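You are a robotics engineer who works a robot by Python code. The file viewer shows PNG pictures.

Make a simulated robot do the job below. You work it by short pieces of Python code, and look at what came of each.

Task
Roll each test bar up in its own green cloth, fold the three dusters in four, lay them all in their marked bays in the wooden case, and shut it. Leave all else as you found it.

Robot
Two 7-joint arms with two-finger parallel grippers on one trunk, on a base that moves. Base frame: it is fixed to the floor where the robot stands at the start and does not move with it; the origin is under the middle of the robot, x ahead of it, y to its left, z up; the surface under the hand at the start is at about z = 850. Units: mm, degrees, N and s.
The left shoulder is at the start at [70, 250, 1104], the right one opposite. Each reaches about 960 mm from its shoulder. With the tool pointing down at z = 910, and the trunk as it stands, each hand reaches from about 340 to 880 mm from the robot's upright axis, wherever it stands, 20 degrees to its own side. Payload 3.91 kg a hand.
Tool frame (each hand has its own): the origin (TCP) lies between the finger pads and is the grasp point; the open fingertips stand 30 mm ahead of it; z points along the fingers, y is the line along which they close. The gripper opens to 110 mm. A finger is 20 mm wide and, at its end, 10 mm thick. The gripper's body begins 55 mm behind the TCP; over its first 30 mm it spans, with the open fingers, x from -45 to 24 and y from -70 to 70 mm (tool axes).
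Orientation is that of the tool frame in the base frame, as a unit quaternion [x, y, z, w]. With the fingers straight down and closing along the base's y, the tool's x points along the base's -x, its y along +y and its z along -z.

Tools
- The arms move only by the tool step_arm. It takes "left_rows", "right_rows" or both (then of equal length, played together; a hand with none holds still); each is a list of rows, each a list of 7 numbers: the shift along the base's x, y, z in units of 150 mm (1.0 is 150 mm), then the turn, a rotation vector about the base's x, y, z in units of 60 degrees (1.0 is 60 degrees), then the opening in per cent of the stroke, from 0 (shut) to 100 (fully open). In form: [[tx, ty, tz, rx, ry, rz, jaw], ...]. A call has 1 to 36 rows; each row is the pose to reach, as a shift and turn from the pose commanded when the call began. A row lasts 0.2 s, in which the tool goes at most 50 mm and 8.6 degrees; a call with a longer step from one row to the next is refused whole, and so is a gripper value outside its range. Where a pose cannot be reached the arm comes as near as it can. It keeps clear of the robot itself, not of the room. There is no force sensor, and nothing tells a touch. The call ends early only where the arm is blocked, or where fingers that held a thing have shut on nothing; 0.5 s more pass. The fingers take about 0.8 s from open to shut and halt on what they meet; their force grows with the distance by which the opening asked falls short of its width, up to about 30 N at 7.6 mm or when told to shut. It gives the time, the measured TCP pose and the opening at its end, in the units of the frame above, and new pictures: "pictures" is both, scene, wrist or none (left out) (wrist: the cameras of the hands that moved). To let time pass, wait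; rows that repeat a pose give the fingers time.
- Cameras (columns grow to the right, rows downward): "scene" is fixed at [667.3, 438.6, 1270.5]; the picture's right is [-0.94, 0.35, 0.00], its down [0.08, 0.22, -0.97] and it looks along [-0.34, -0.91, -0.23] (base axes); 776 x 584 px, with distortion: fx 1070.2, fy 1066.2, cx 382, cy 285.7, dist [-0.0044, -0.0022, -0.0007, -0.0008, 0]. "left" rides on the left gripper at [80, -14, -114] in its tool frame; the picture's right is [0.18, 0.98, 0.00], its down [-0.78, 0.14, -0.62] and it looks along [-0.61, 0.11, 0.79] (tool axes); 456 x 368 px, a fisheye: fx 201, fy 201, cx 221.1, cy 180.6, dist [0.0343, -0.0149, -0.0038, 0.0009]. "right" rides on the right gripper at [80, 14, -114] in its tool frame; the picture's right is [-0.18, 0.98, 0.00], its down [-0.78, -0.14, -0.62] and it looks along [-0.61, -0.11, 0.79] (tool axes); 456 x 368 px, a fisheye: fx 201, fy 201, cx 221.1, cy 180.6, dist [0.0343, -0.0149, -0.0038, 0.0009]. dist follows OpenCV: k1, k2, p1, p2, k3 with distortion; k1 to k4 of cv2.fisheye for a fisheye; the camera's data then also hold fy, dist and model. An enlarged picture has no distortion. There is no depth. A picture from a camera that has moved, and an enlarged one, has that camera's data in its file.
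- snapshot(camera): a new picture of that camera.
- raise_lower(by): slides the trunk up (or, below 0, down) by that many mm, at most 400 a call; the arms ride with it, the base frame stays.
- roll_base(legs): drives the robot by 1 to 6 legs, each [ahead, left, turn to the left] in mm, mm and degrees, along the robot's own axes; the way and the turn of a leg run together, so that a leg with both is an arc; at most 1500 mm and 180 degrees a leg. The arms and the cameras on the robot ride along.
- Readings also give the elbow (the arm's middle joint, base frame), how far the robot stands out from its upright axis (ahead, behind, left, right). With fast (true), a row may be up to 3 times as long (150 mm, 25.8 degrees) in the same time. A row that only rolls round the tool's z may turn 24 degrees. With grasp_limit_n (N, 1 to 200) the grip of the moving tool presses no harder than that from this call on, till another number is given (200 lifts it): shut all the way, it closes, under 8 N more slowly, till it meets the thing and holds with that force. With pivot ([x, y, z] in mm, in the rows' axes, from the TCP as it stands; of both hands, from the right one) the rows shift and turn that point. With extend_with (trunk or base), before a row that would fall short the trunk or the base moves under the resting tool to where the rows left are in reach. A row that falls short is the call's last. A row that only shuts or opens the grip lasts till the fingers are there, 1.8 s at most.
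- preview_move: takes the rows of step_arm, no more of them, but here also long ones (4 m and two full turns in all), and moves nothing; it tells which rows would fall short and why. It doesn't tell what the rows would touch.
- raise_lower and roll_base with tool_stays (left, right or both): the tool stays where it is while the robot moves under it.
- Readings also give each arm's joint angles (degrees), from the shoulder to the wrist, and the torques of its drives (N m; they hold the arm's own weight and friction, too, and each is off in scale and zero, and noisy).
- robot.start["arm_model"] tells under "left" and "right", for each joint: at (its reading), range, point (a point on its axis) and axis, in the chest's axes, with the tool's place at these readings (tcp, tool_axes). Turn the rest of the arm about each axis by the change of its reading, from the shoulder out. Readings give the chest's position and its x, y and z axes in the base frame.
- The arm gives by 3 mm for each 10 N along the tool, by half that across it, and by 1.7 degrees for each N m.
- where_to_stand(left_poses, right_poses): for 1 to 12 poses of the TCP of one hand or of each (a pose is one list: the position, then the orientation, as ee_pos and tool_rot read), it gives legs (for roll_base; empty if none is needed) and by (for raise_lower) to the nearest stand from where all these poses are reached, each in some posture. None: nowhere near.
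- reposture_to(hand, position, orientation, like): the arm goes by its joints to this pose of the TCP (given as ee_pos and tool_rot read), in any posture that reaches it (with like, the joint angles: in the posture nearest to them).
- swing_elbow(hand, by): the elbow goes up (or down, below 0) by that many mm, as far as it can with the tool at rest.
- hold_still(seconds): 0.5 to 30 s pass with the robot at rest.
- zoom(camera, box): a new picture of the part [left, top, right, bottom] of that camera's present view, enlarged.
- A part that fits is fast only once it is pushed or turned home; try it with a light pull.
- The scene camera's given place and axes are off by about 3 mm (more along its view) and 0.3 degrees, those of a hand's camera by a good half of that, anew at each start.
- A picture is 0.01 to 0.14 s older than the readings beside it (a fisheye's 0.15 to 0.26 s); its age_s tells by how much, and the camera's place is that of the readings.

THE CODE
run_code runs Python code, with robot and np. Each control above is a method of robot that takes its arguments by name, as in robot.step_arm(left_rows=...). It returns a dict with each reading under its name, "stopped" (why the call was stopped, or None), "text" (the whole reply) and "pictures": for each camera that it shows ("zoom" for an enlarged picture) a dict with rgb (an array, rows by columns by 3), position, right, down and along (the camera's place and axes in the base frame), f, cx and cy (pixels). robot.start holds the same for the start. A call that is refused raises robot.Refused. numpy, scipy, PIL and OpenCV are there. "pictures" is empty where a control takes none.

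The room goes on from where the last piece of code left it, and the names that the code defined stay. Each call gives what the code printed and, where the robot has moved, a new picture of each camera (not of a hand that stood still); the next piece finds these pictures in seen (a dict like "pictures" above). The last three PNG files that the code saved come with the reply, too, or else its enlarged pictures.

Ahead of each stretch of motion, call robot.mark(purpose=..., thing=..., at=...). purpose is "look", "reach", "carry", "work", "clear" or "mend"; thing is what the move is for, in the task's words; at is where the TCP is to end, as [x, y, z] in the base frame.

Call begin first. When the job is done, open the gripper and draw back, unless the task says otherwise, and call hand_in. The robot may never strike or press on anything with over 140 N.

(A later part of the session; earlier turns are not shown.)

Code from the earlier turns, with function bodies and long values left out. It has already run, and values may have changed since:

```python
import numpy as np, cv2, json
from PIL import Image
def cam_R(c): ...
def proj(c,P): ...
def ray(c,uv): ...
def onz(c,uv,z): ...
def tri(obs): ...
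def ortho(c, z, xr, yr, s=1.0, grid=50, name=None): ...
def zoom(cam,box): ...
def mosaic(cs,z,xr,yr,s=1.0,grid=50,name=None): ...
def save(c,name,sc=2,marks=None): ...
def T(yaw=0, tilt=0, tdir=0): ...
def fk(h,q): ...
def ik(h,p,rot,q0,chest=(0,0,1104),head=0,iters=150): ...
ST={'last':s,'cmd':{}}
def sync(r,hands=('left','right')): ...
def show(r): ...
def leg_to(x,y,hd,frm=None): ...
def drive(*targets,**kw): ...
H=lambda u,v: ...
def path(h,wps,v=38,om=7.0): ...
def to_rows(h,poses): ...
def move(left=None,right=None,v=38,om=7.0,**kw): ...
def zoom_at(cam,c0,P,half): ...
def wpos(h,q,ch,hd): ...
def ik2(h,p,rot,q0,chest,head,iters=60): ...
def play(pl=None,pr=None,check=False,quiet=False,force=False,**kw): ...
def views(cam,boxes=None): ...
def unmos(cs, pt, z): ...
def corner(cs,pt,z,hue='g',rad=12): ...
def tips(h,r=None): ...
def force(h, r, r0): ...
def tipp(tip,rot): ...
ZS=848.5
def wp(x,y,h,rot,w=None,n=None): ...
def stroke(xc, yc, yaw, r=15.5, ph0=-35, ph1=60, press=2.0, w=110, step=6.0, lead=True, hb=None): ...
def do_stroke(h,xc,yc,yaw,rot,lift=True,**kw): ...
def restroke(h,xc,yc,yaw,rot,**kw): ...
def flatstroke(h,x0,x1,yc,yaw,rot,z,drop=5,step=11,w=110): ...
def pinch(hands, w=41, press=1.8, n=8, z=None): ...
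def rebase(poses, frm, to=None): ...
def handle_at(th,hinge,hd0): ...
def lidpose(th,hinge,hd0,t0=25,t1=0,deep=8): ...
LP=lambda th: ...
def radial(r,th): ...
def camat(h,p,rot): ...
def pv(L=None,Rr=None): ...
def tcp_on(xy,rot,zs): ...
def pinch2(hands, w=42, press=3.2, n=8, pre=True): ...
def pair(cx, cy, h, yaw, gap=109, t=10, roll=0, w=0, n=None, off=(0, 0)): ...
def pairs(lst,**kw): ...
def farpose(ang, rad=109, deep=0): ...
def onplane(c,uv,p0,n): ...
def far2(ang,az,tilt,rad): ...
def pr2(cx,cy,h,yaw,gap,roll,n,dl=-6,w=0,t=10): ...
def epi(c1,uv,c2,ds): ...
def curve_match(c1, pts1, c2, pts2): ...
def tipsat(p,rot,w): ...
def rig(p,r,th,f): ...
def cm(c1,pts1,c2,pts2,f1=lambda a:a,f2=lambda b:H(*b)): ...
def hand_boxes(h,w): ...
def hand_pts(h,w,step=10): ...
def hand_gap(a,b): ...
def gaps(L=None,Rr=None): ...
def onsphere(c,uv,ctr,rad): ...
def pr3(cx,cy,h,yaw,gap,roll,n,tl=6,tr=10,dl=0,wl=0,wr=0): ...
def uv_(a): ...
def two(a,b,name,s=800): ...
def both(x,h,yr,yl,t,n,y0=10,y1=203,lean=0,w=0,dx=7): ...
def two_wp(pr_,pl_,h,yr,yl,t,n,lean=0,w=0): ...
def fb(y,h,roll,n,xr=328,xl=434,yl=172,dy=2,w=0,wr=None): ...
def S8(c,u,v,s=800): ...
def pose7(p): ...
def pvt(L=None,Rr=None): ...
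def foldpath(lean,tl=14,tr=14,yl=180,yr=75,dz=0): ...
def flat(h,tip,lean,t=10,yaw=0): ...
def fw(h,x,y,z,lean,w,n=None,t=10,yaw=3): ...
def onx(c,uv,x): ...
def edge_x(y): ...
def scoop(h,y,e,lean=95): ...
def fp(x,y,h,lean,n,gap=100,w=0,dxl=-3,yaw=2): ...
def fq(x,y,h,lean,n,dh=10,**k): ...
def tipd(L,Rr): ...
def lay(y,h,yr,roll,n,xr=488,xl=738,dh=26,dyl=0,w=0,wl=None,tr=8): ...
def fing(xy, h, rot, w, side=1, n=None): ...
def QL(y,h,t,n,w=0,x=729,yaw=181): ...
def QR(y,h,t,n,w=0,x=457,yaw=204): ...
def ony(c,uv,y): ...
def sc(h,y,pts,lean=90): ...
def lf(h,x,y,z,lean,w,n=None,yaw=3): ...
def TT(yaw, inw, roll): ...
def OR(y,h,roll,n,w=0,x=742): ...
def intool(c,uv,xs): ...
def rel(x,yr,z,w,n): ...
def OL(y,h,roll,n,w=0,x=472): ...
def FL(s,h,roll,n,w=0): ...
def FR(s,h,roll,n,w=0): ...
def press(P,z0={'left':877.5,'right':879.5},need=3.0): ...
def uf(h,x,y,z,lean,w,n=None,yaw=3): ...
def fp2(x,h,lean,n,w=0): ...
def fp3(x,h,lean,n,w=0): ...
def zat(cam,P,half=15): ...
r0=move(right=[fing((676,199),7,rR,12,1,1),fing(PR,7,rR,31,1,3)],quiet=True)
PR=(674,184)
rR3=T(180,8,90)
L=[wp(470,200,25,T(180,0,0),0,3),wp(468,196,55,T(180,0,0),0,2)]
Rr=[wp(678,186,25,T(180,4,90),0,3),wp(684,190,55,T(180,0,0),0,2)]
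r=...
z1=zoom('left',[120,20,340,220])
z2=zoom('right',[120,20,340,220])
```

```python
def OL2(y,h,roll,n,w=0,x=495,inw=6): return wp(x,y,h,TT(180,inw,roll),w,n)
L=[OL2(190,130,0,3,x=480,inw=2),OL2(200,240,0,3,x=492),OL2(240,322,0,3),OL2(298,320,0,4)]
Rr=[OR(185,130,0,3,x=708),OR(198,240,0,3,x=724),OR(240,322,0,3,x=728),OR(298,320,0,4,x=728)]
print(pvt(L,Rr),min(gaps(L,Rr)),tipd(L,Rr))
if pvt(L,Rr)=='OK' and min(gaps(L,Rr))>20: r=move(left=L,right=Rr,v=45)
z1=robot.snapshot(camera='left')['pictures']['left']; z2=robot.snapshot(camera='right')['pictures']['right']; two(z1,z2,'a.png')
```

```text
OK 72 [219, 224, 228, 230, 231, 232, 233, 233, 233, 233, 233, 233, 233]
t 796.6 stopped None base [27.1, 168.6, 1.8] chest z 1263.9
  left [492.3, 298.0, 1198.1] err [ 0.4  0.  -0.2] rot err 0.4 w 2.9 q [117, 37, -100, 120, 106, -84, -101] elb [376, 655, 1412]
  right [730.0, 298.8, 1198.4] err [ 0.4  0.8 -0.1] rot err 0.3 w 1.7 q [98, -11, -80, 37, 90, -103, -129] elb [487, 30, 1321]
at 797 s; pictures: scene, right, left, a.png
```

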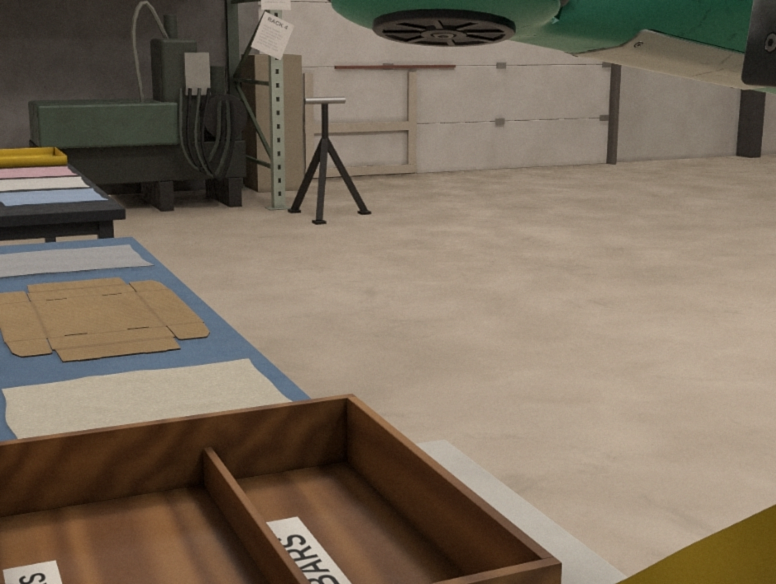

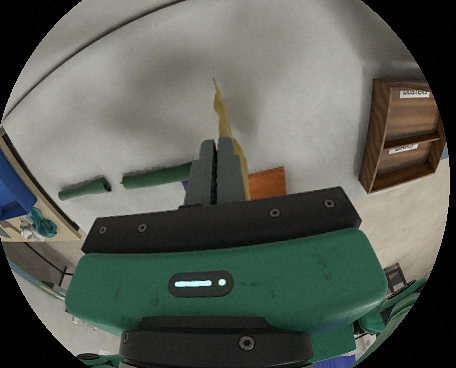

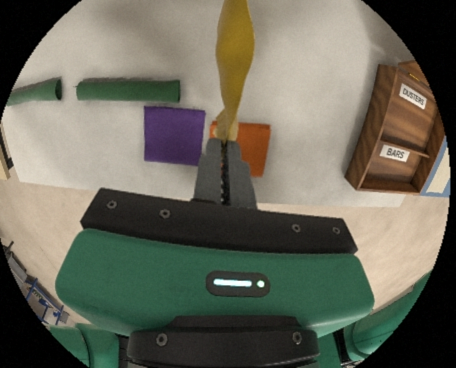

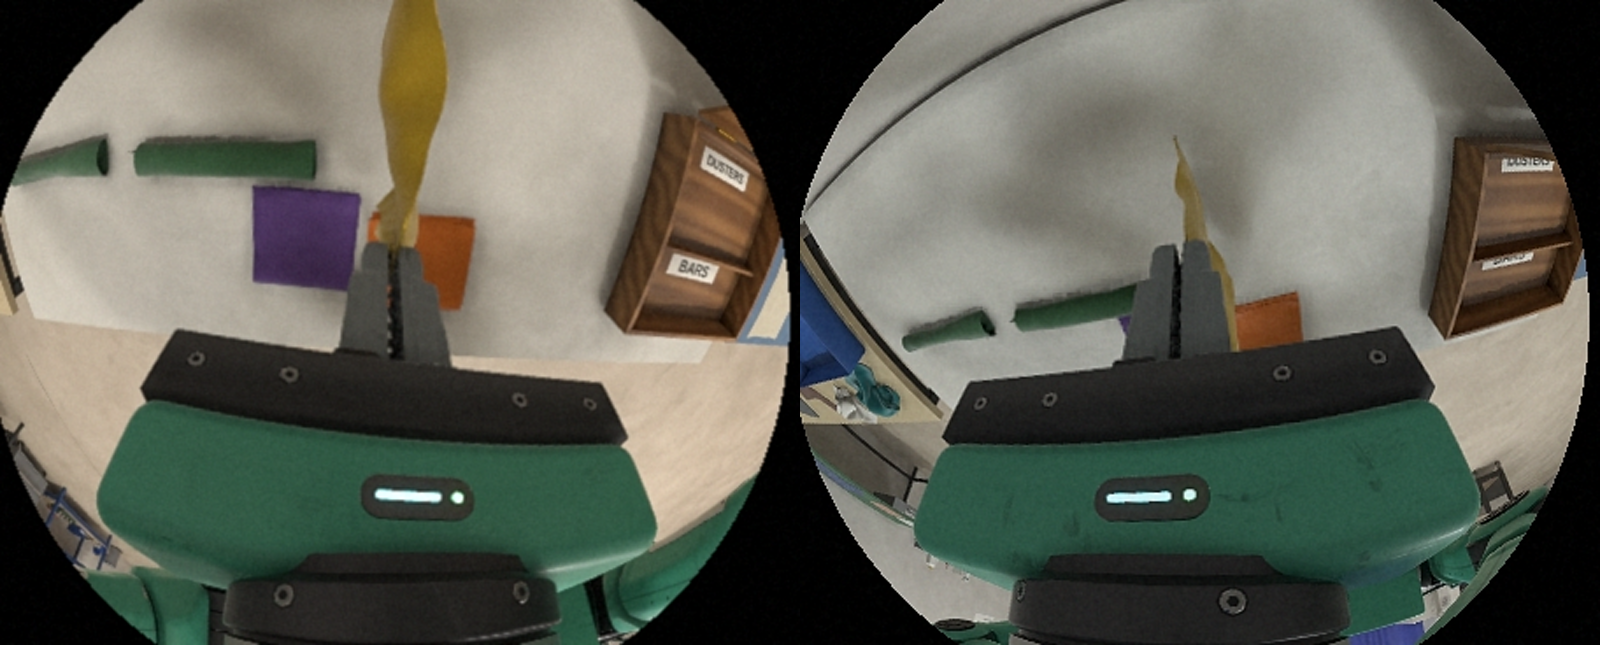

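```python
cs=robot.snapshot(camera='scene')['pictures']['scene']
print(ony(cs,[(775,506),(700,543),(620,582)],298).round(0))
z1=zoom('left',[190,90,260,160]); z2=zoom('right',[190,70,270,150]); two(z1,z2,'a.png')
```

```text
[[ 540.  298. 1188.]
 [ 556.  298. 1184.]
 [ 572.  298. 1179.]]
at 799 s; pictures: a.png
```

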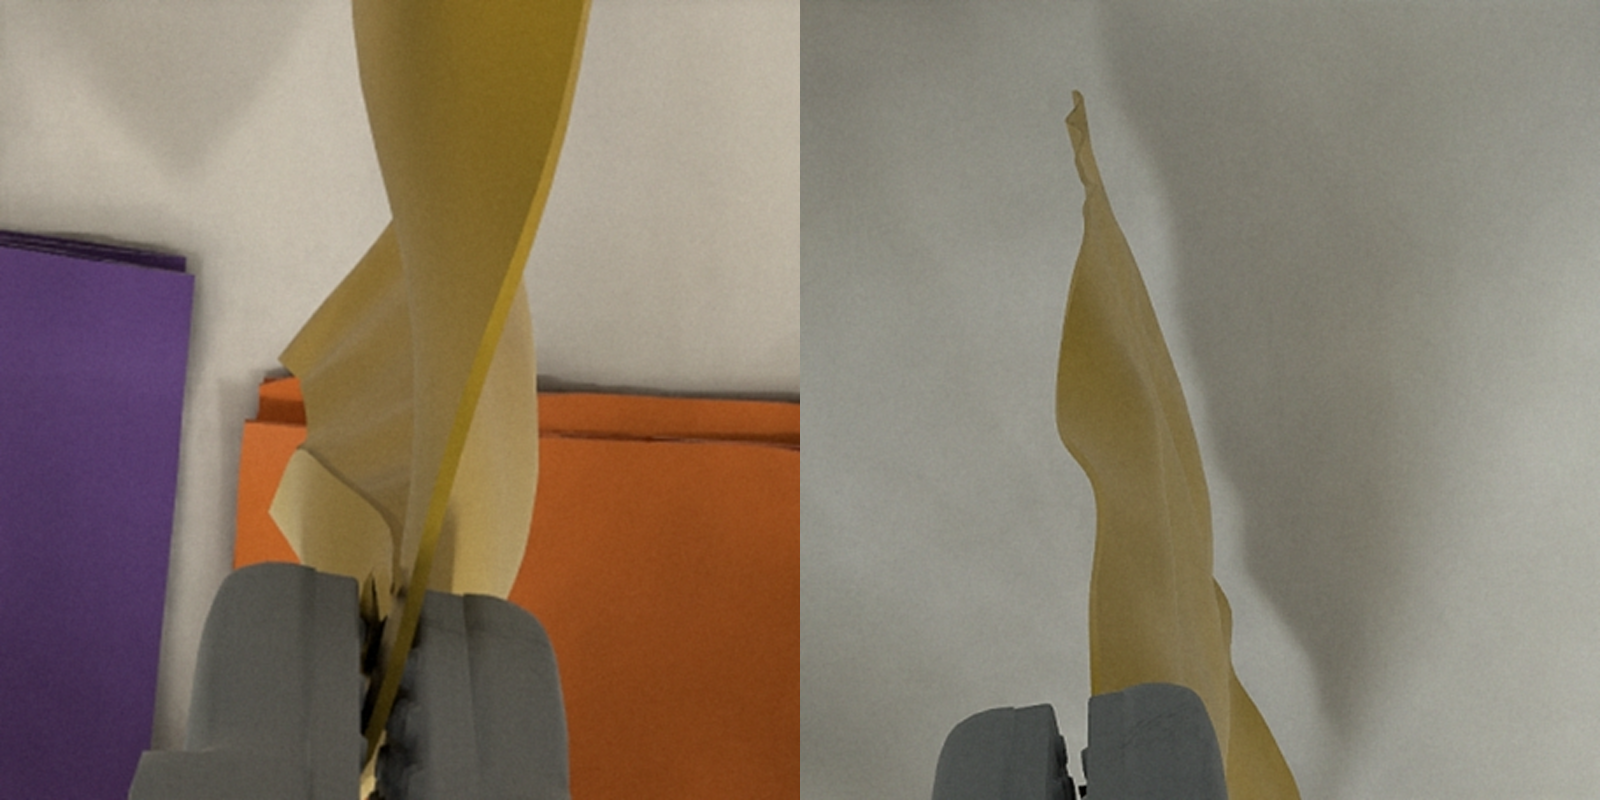

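```python
pts=[(288,298,0,2),(254,272,0,2),(212,232,0,2),(162,182,-2,3),(114,132,-4,3),(70,84,-4,3),(36,48,-4,2),(6,18,-4,2)]
L=[OL2(y,h,ro,n,x=496) for y,h,ro,n in pts]; Rr=[OR(y,h,ro,n,x=732) for y,h,ro,n in pts]
print(pvt(L,Rr),min(gaps(L,Rr)))
robot.mark(purpose='work',thing='yellow duster (lay flat)',at=L[-1][0].tolist())
if pvt(L,Rr)=='OK' and min(gaps(L,Rr))>20: r=move(left=L,right=Rr,v=45)
z1=robot.snapshot(camera='left')['pictures']['left']; z2=robot.snapshot(camera='right')['pictures']['right']; two(z1,z2,'a.png')
bl=[[30,20,250,200],[30,100,150,220],[130,120,260,210]]; br=[[30,40,250,200],[20,60,150,190]]
m1=mosaic(views('left',bl),ZS+2,(420,800),(-40,320),2.0,50,'b.png'); m2=mosaic(views('right',br),ZS+2,(420,800),(-40,320),2.0,50,'c.png')
Image.fromarray(np.hstack([np.array(Image.open('b.png')),np.array(Image.open('c.png'))])).save('b.png')
```

```text
OK 104
t 803.7 stopped None base [27.1, 168.6, 1.8] chest z 1265.5
  left [493.7, 3.7, 895.4] err [ 0.8 -0.2 -0.9] rot err 0.2 w 2.9 q [88, -13, -115, 84, 84, -70, -83] elb [477, 329, 1242]
  right [734.5, 4.3, 896.0] err [ 0.9  0.4 -0.4] rot err 0.3 w 1.7 q [73, 28, -87, 68, 83, -79, -138] elb [459, -238, 1160]
at 804 s; pictures: scene, right, left, a.png, c.png, b.png
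```

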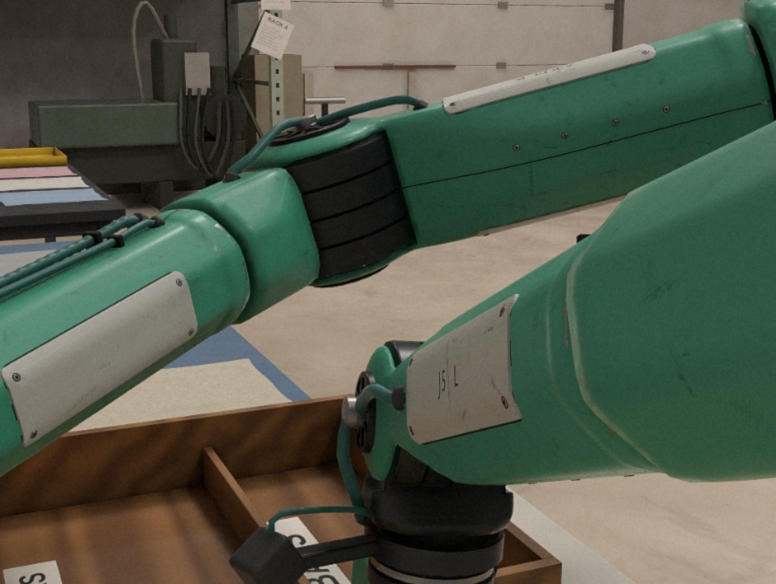

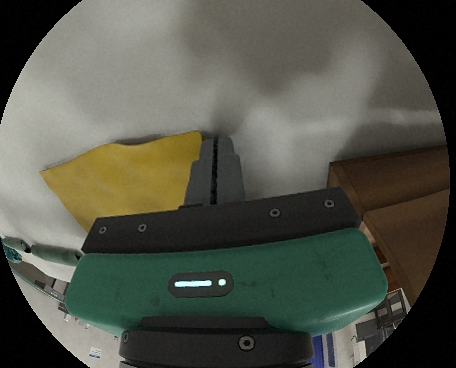

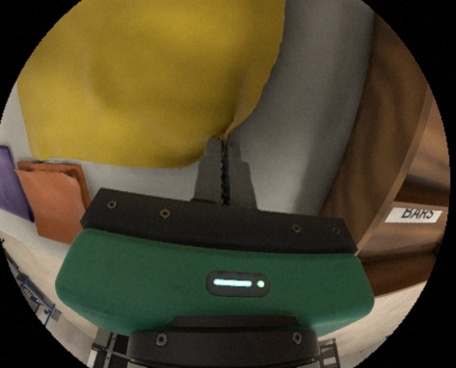

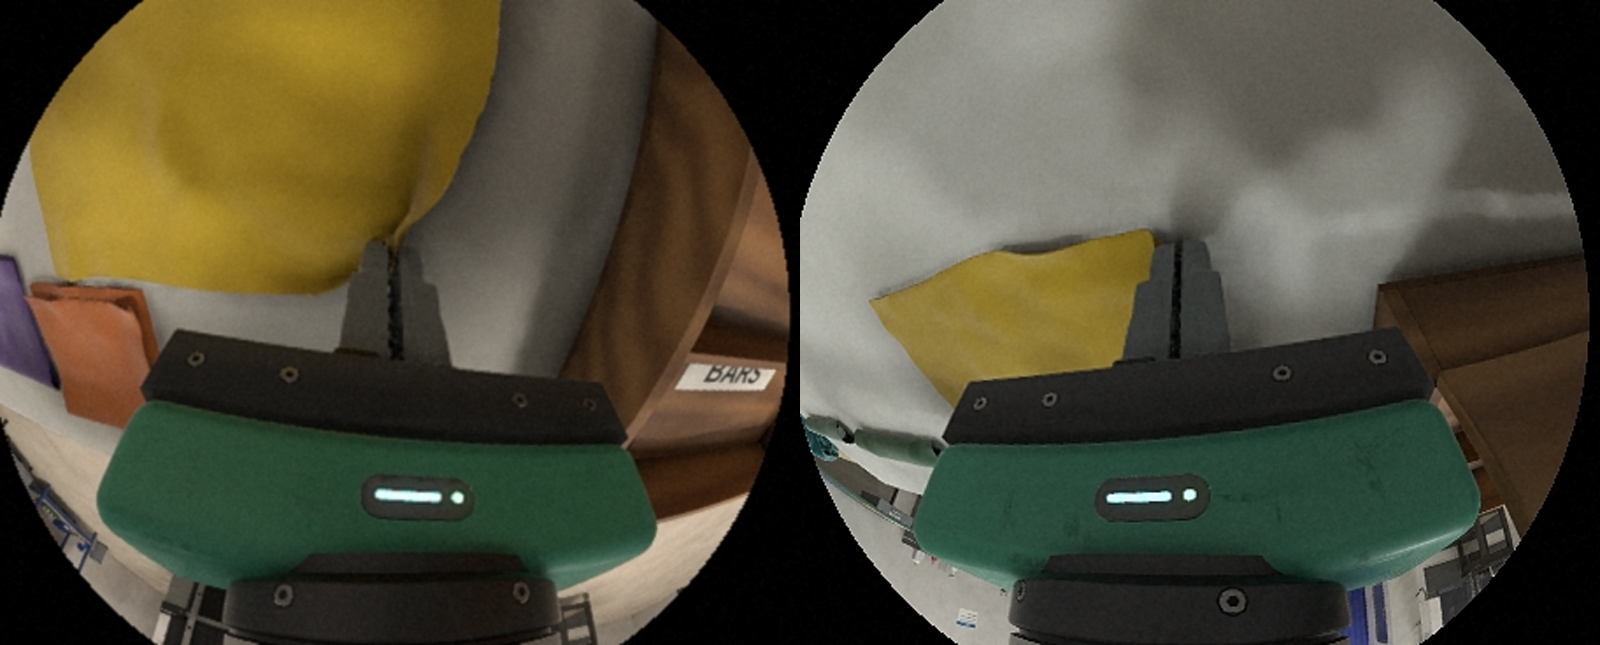

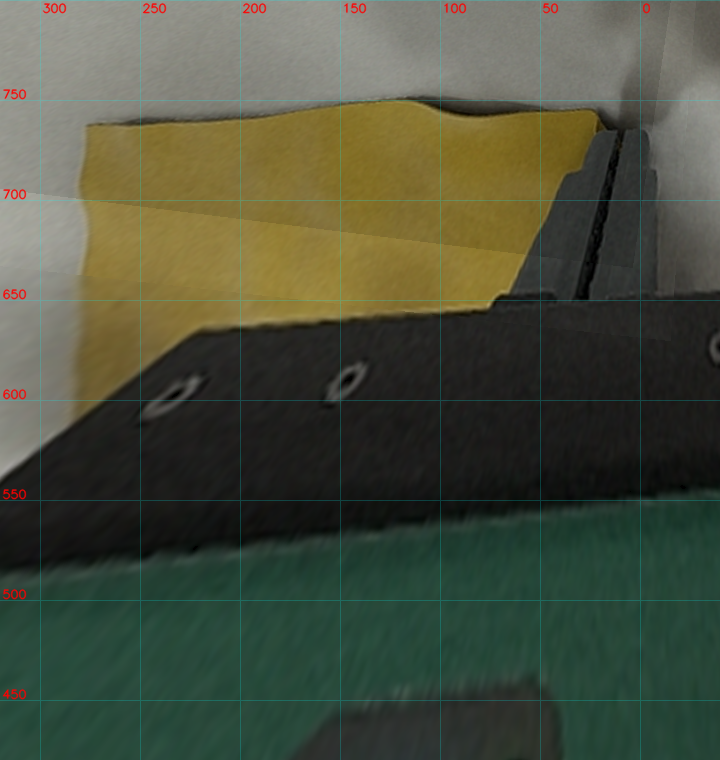

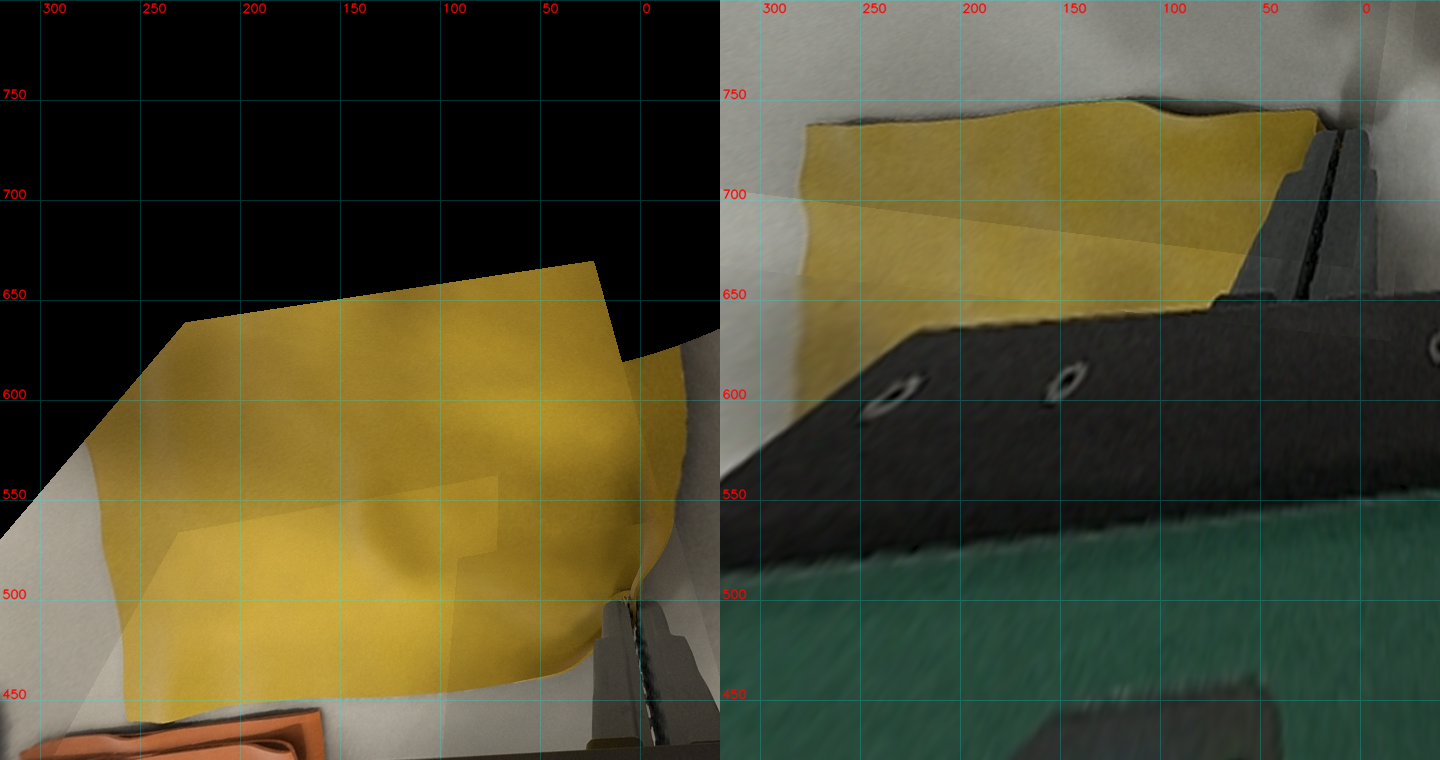

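```python
L=[OL2(6,14,-4,2,w=16,x=496),OL2(0,45,-4,2,w=20,x=492),wp(455,0,62,T(200,0,0),30,4)]
print(pvt(L),min(gaps(L)))
robot.mark(purpose='mend',thing='yellow duster, curled corner',at=L[-1][0].tolist())
if pvt(L)=='OK' and min(gaps(L))>20: r=move(left=L)
z1=zoom('left',[130,30,310,190]); c=robot.snapshot(camera='left')['pictures']['left']; save(z1,'a.png',2)
m1=mosaic([c,z1],ZS+6,(420,580),(-60,100),5,20,'b.png')
```

```text
OK 105
t 805.8 stopped None base [27.1, 168.6, 1.8] chest z 1263.7
  left [455.4, -0.3, 939.6] err [ 0.4 -0.3 -0.9] rot err 0.1 w 31.0 q [91, -10, -110, 91, 90, -69, -62] elb [482, 347, 1261]
  right [734.5, 4.1, 896.1] err [ 0.9  0.2 -0.3] rot err 0.3 w 1.7 q [74, 28, -89, 68, 84, -78, -138] elb [460, -238, 1164]
at 806 s; pictures: scene, left, a.png, b.png
```

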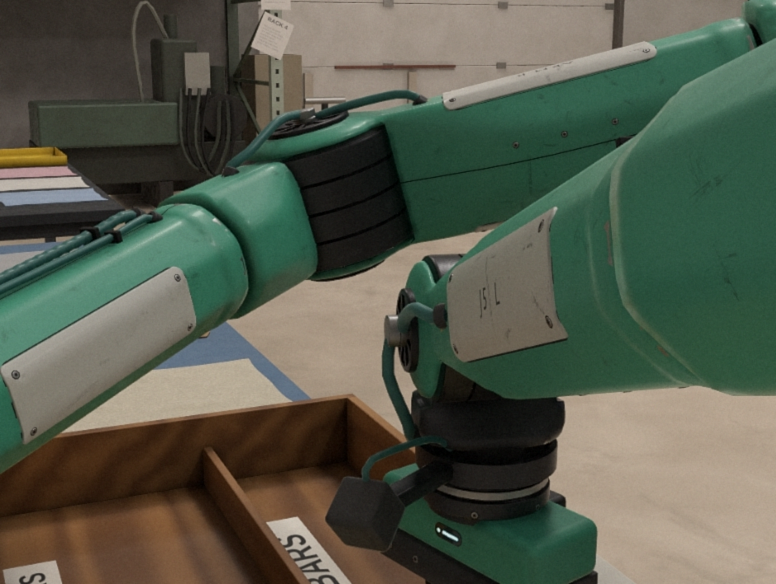

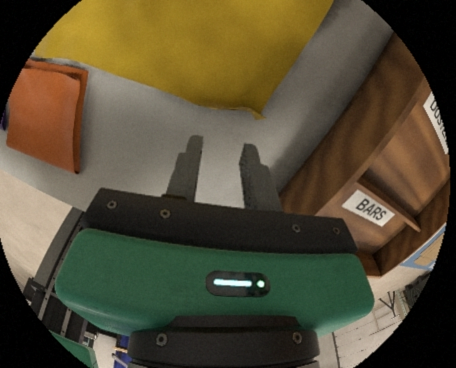

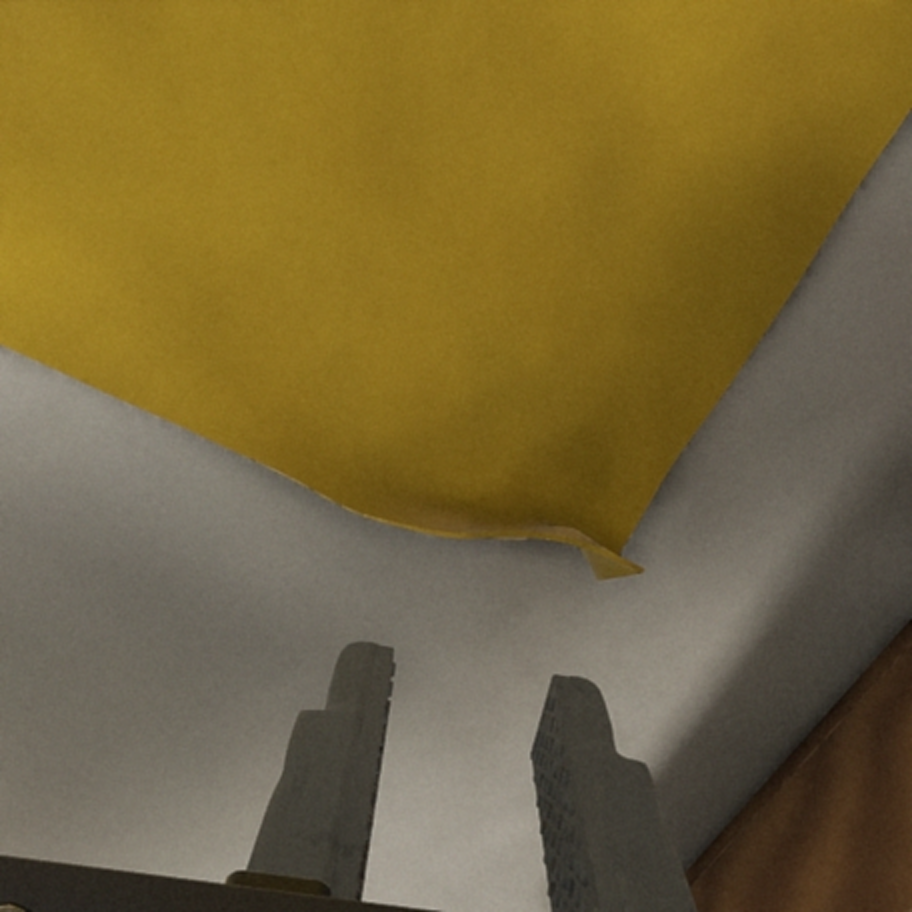

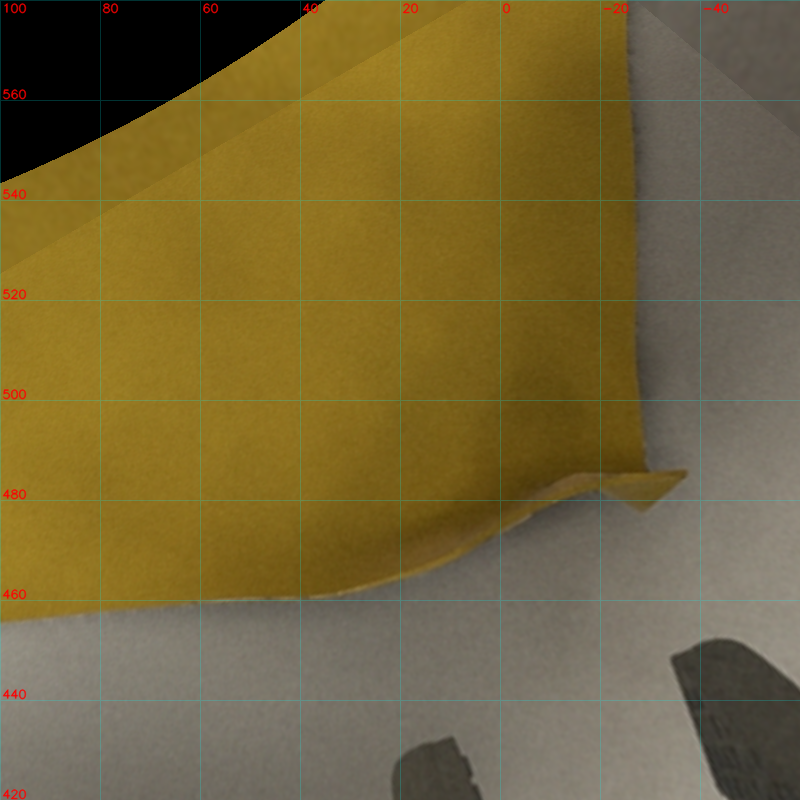

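```python
rL=T(181,2,91); PL=(461,-9)
L=[fing((500,-9),48,T(186,2,91),32,-1,3),fing((516,-9),22,rL,32,-1,2),fing((508,-9),4,rL,32,-1,2),fing((480,-9),3.5,rL,32,-1,3),fing(PL,3.5,rL,32,-1,2)]
print(pvt(L),min(gaps(L)))
if pvt(L)=='OK' and min(gaps(L))>20: r0=move(left=L)
z1=zoom('left',[165,100,285,210]); save(z1,'a.png',2)
m1=mosaic([z1],ZS+2,(420,520),(-60,40),8,10,'b.png')
```

```text
OK 71
t 808.6 stopped None base [27.1, 168.6, 1.8] chest z 1263.0
  left [462.0, -26.6, 880.8] err [ 0.7 -0.6 -0.6] rot err 0.1 w 31.0 q [84, -15, -113, 80, 88, -70, -84] elb [470, 310, 1215]
  right [734.4, 3.9, 896.1] err [ 0.8 -0.  -0.3] rot err 0.3 w 1.7 q [74, 28, -89, 68, 84, -79, -138] elb [460, -238, 1164]
at 809 s; pictures: scene, left, a.png, b.png
```

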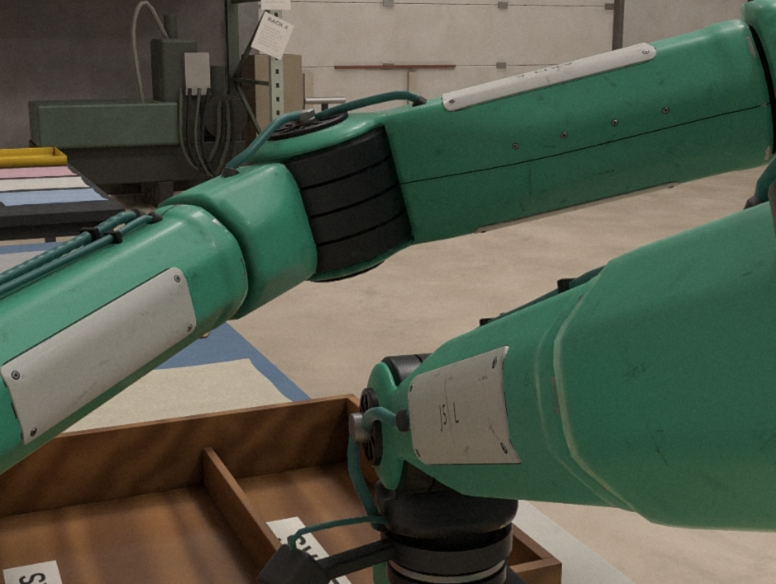

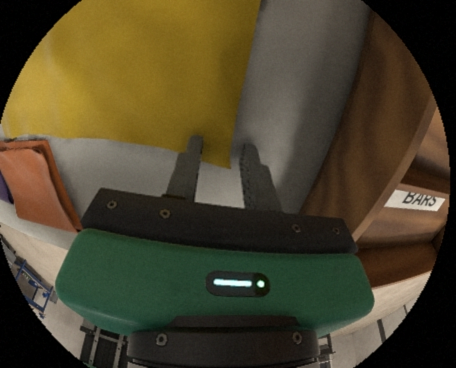

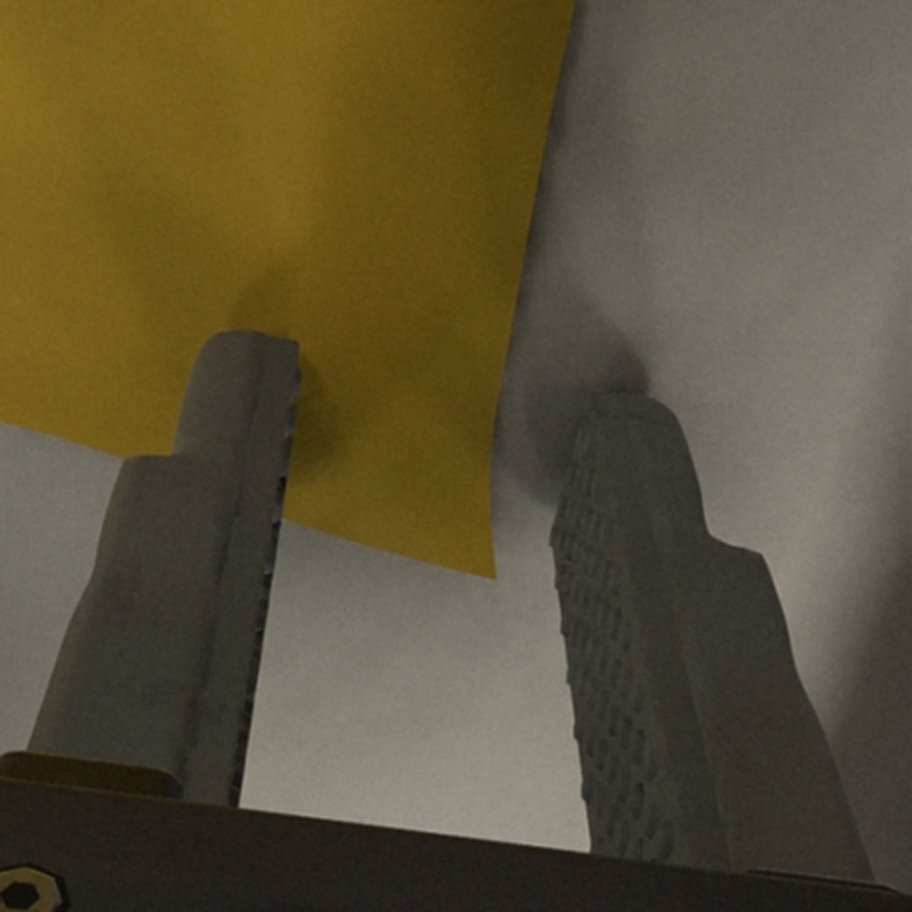

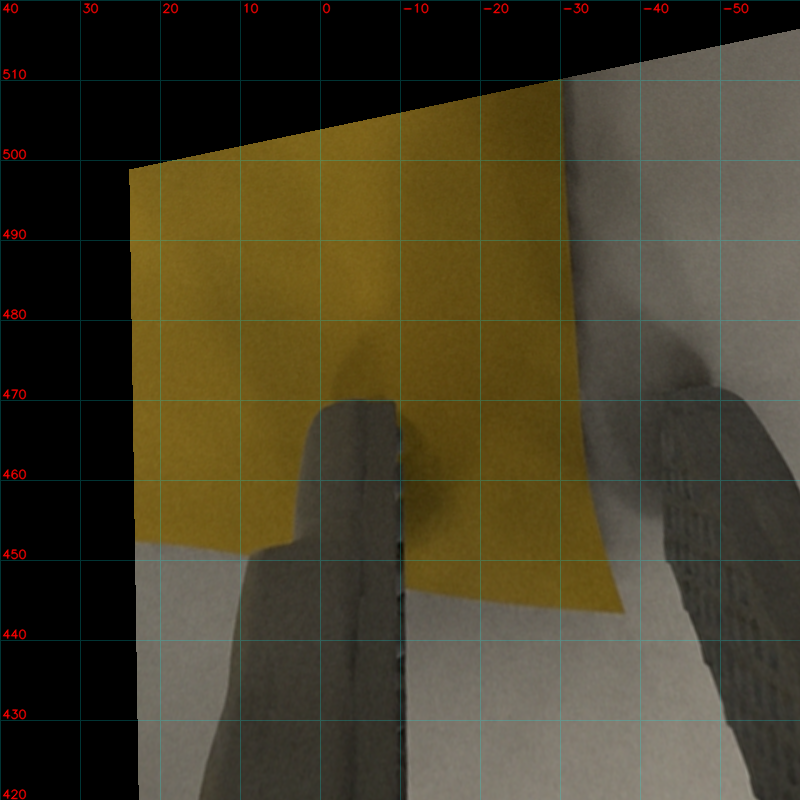

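```python
PL=(457,-16)
r0=move(left=[fing(PL,4,rL,30,-1,2)],quiet=True)
for hh in (-1.2,-2.4,-3.6):
    r=move(left=[fing(PL,hh,rL,30,-1,1)],quiet=True); F=force('left',r,r0); e=r['left_ee_pos'][2]-ST['cmd']['left'][0][2]; print(hh,F,round(e,1))
    if F[2]>4.5: break
r=move(left=[fing(PL,hh,rL,23,-1,2),fing(PL,hh,rL,12,-1,2),fing(PL,hh+0.5,rL,0,-1,3)])
z1=zoom('left',[165,100,285,210]); z2=zoom('right',[165,100,285,210]); two(z1,z2,'a.png')
```

```text
-1.2 [0.  1.4 4.9] 0.9
t 811.7 stopped None base [27.1, 168.5, 1.8] chest z 1262.7
  left [457.9, -18.2, 879.5] err [ 0.9 -1.2  1.7] rot err 0.2 w 7.8 q [85, -14, -114, 83, 87, -69, -82] elb [473, 316, 1219]
  right [734.2, 4.0, 896.1] err [ 0.6  0.1 -0.3] rot err 0.3 w 1.7 q [74, 28, -89, 68, 84, -79, -138] elb [460, -238, 1163]
at 812 s; pictures: scene, left, a.png
```

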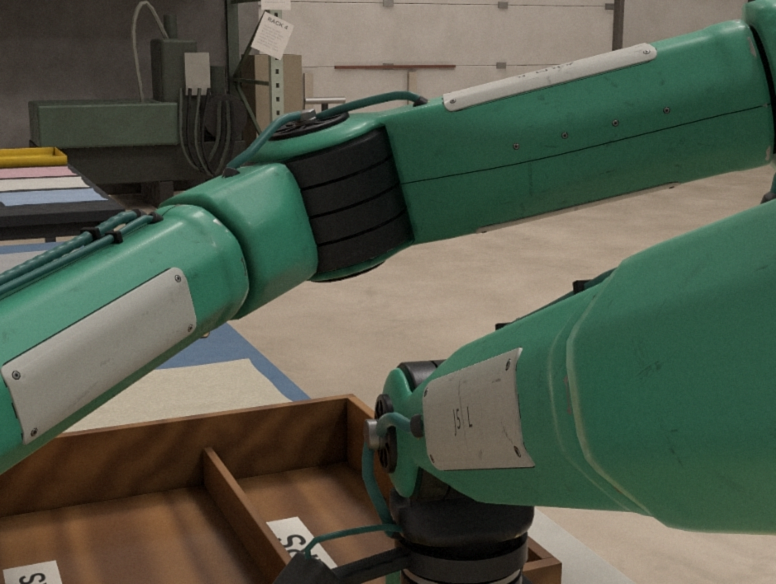

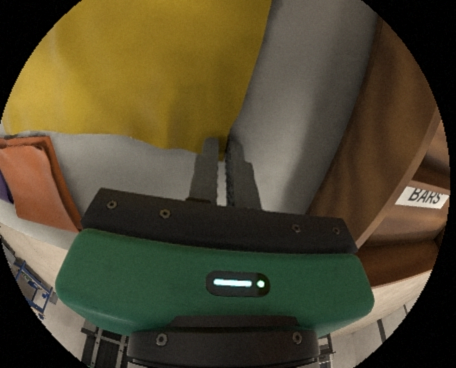

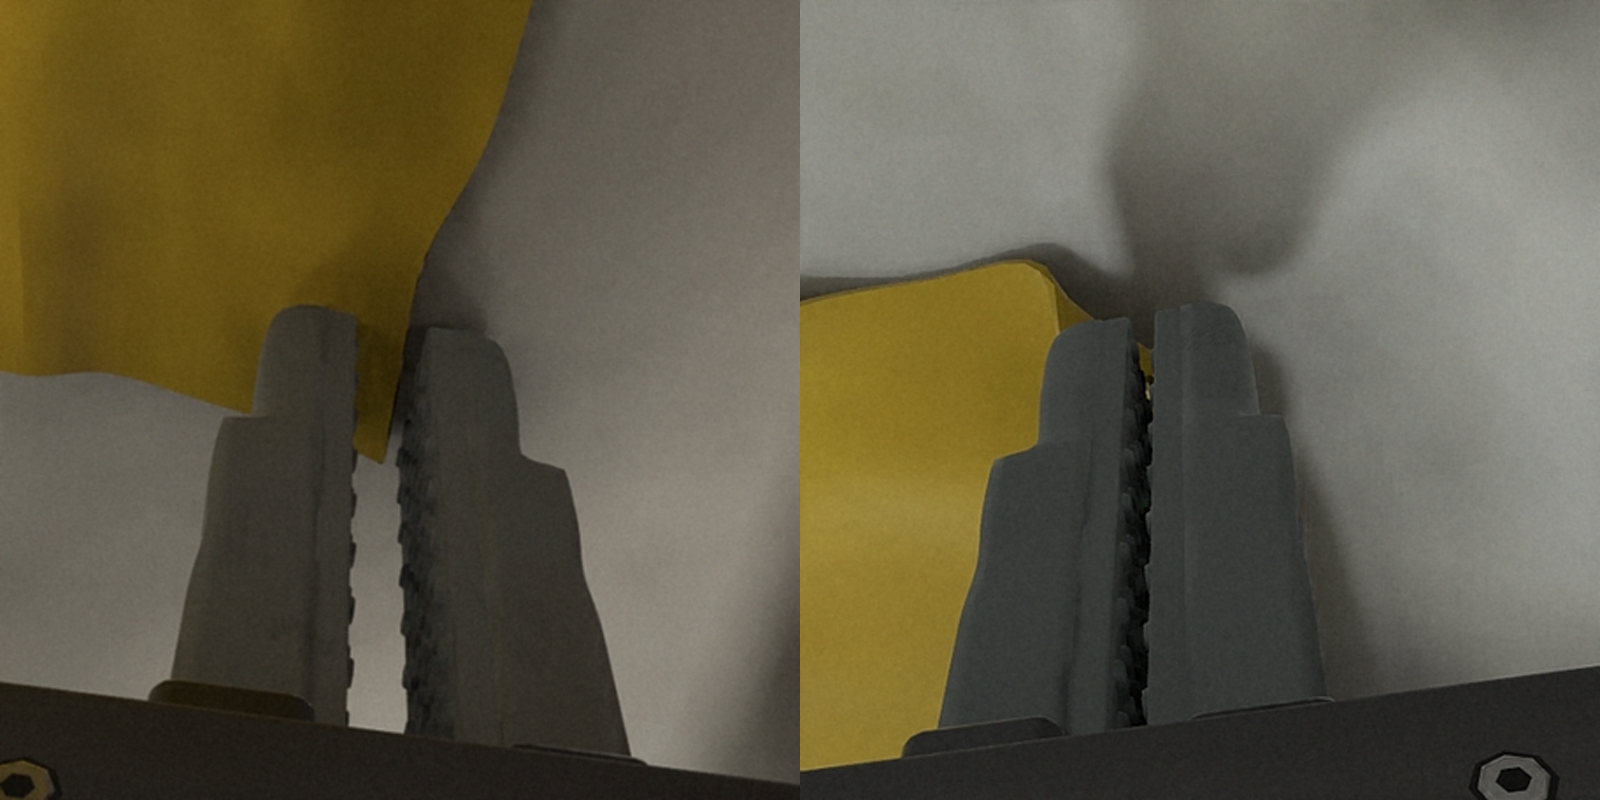

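```python
c=z1; print(onz(c,[S8(c,384,462),S8(c,430,240)],849.5).round(1))
rL=T(181,1,271); PL=(458,-1)
r0=move(left=[fing((457,-16),5,rL,16,-1,2),fing(PL,5,rL,30,-1,2)],quiet=True)
r=move(left=[fing(PL,-2.2,rL,30,-1,2)],quiet=True); print(force('left',r,r0),r['left_ee_pos'])
z1=zoom('left',[165,100,285,210])
r=move(left=[fing(PL,-2.2,rL,23,-1,2),fing(PL,-2.2,rL,13,-1,2)],quiet=True); print(r['left_width'])
z2=zoom('left',[165,100,285,210]); two(z1,z2,'a.png')
```

```text
[[445.5 -21.1 849.5]
 [478.1 -20.1 849.5]]
[1.6 0.7 8.8] [458.9, -16.0, 878.7]
11.0
at 815 s; pictures: scene, left, a.png
```

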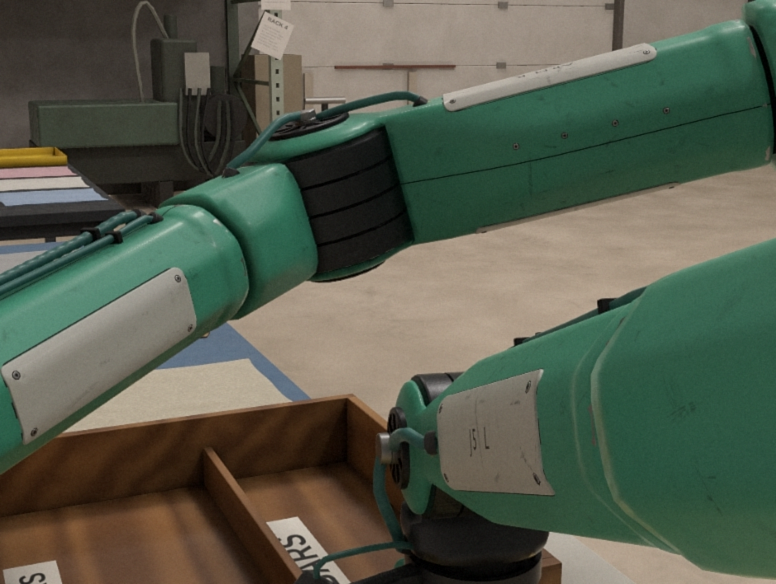

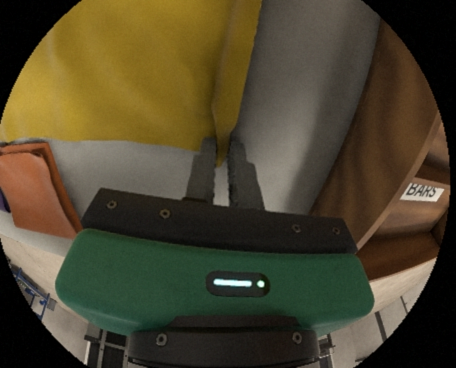

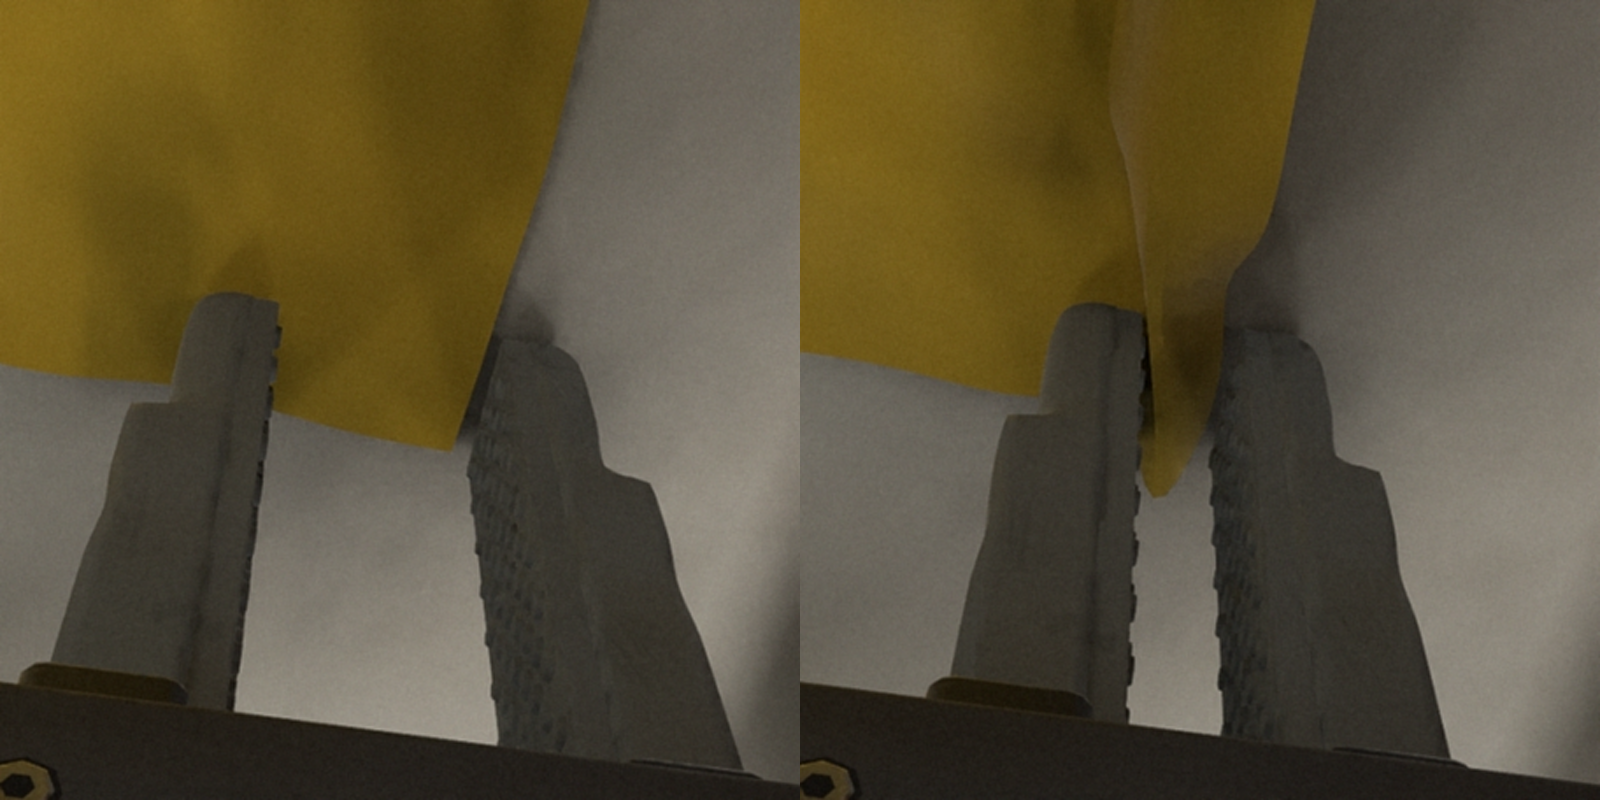

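```python
r=move(left=[fing(PL,-2.2,rL,28,-1,2)],quiet=True); print(r['left_width'])
z1=zoom('left',[165,100,285,210]); z2=zat('right',[470,-20,855],14); two(z1,z2,'a.png')
```

```text
25.3
at 816 s; pictures: scene, left, a.png
```

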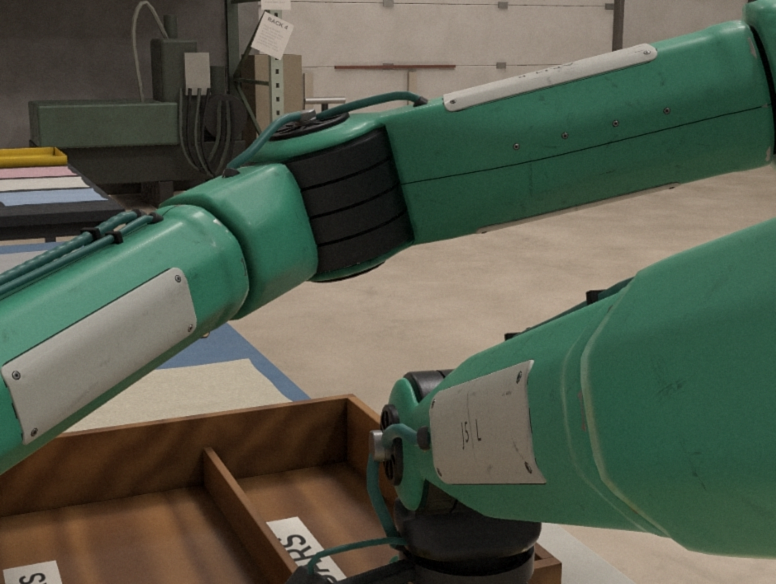

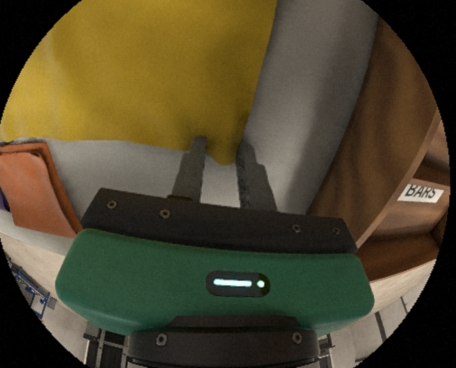

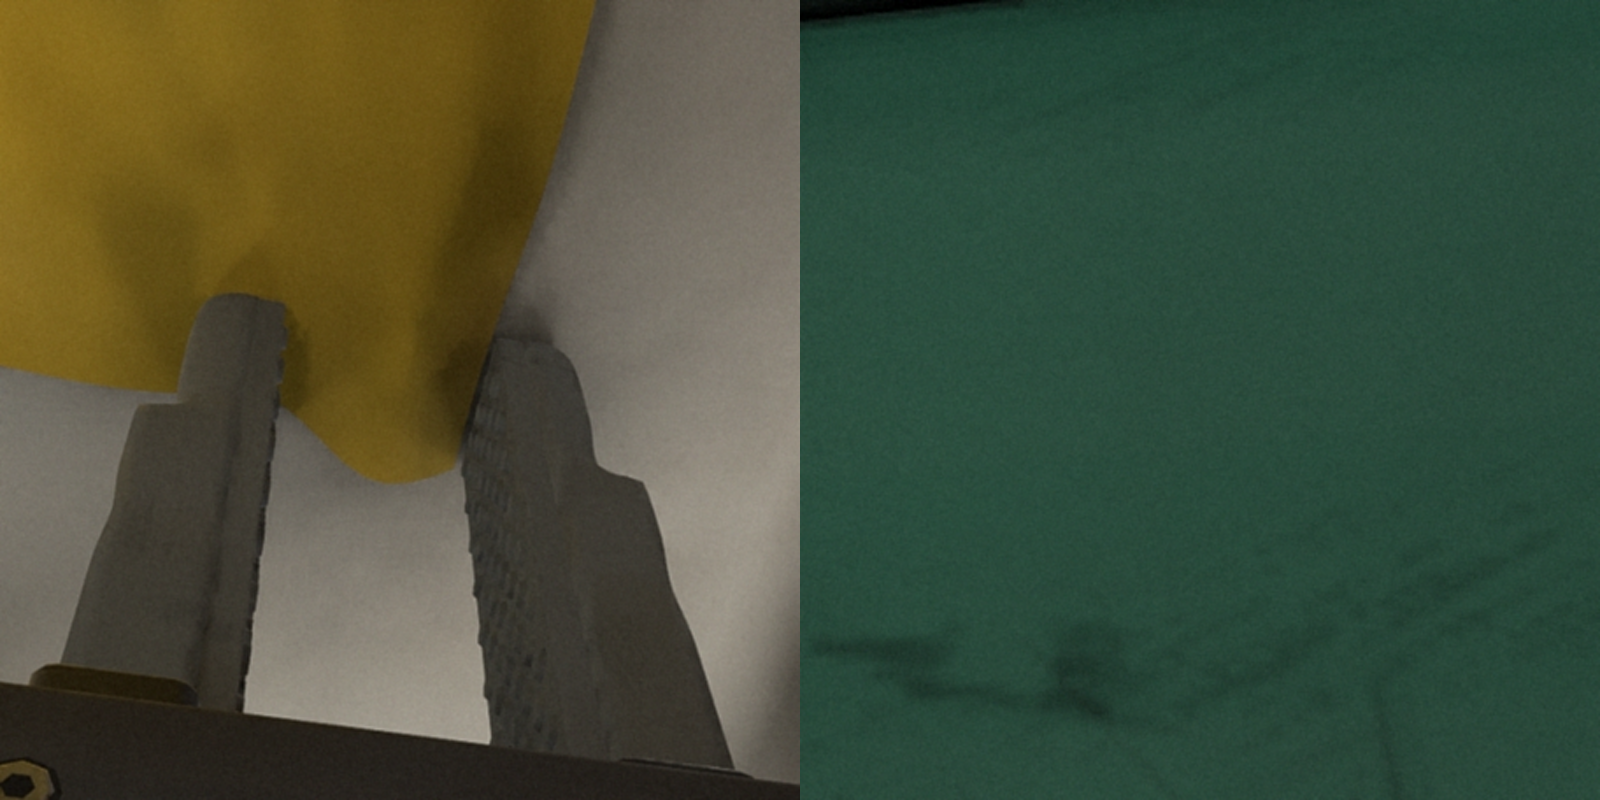

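```python
r=move(left=[fing(PL,-2.0,rL,13,-1,2),fing(PL,-1.2,rL,0,-1,3)],quiet=True); print(r['left_width'])
if r['left_width']<4:
    L=[OL2(4,22,-2,3,x=459,inw=2),OL2(24,52,-3,2,x=460,inw=3),OL2(58,90,-4,3,x=459,inw=4)]; Rr=[OR(4,22,-4,3,x=731),OR(26,52,-4,2,x=731),OR(62,90,-4,3,x=730)]
    print(pvt(L,Rr),min(gaps(L,Rr)),tipd(L,Rr))
    robot.mark(purpose='work',thing='yellow duster (first fold)',at=L[-1][0].tolist())
    r=move(left=L,right=Rr)
z1=robot.snapshot(camera='left')['pictures']['left']; z2=robot.snapshot(camera='right')['pictures']['right']; two(z1,z2,'a.png')
m1=mosaic(views('left',bl),ZS+2,(420,800),(-40,320),2.0,50,'b.png'); m2=mosaic(views('right',br),ZS+2,(420,800),(-40,320),2.0,50,'c.png')
Image.fromarray(np.hstack([np.array(Image.open('b.png')),np.array(Image.open('c.png'))])).save('b.png')
```

```text
2.7
OK 129 [274, 273, 272, 271, 271, 271, 271, 271]
t 819.2 stopped None base [27.1, 168.6, 1.8] chest z 1263.7
  left [458.1, 55.9, 968.2] err [ 1.2 -0.  -0.2] rot err 0.2 w 2.9 q [96, -4, -111, 100, 89, -73, -78] elb [486, 385, 1297]
  right [732.2, 59.9, 968.1] err [ 0.6 -0.  -0.3] rot err 0.4 w 1.7 q [79, 24, -86, 70, 86, -85, -132] elb [477, -213, 1192]
at 819 s; pictures: scene, right, left, a.png, c.png, b.png
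```

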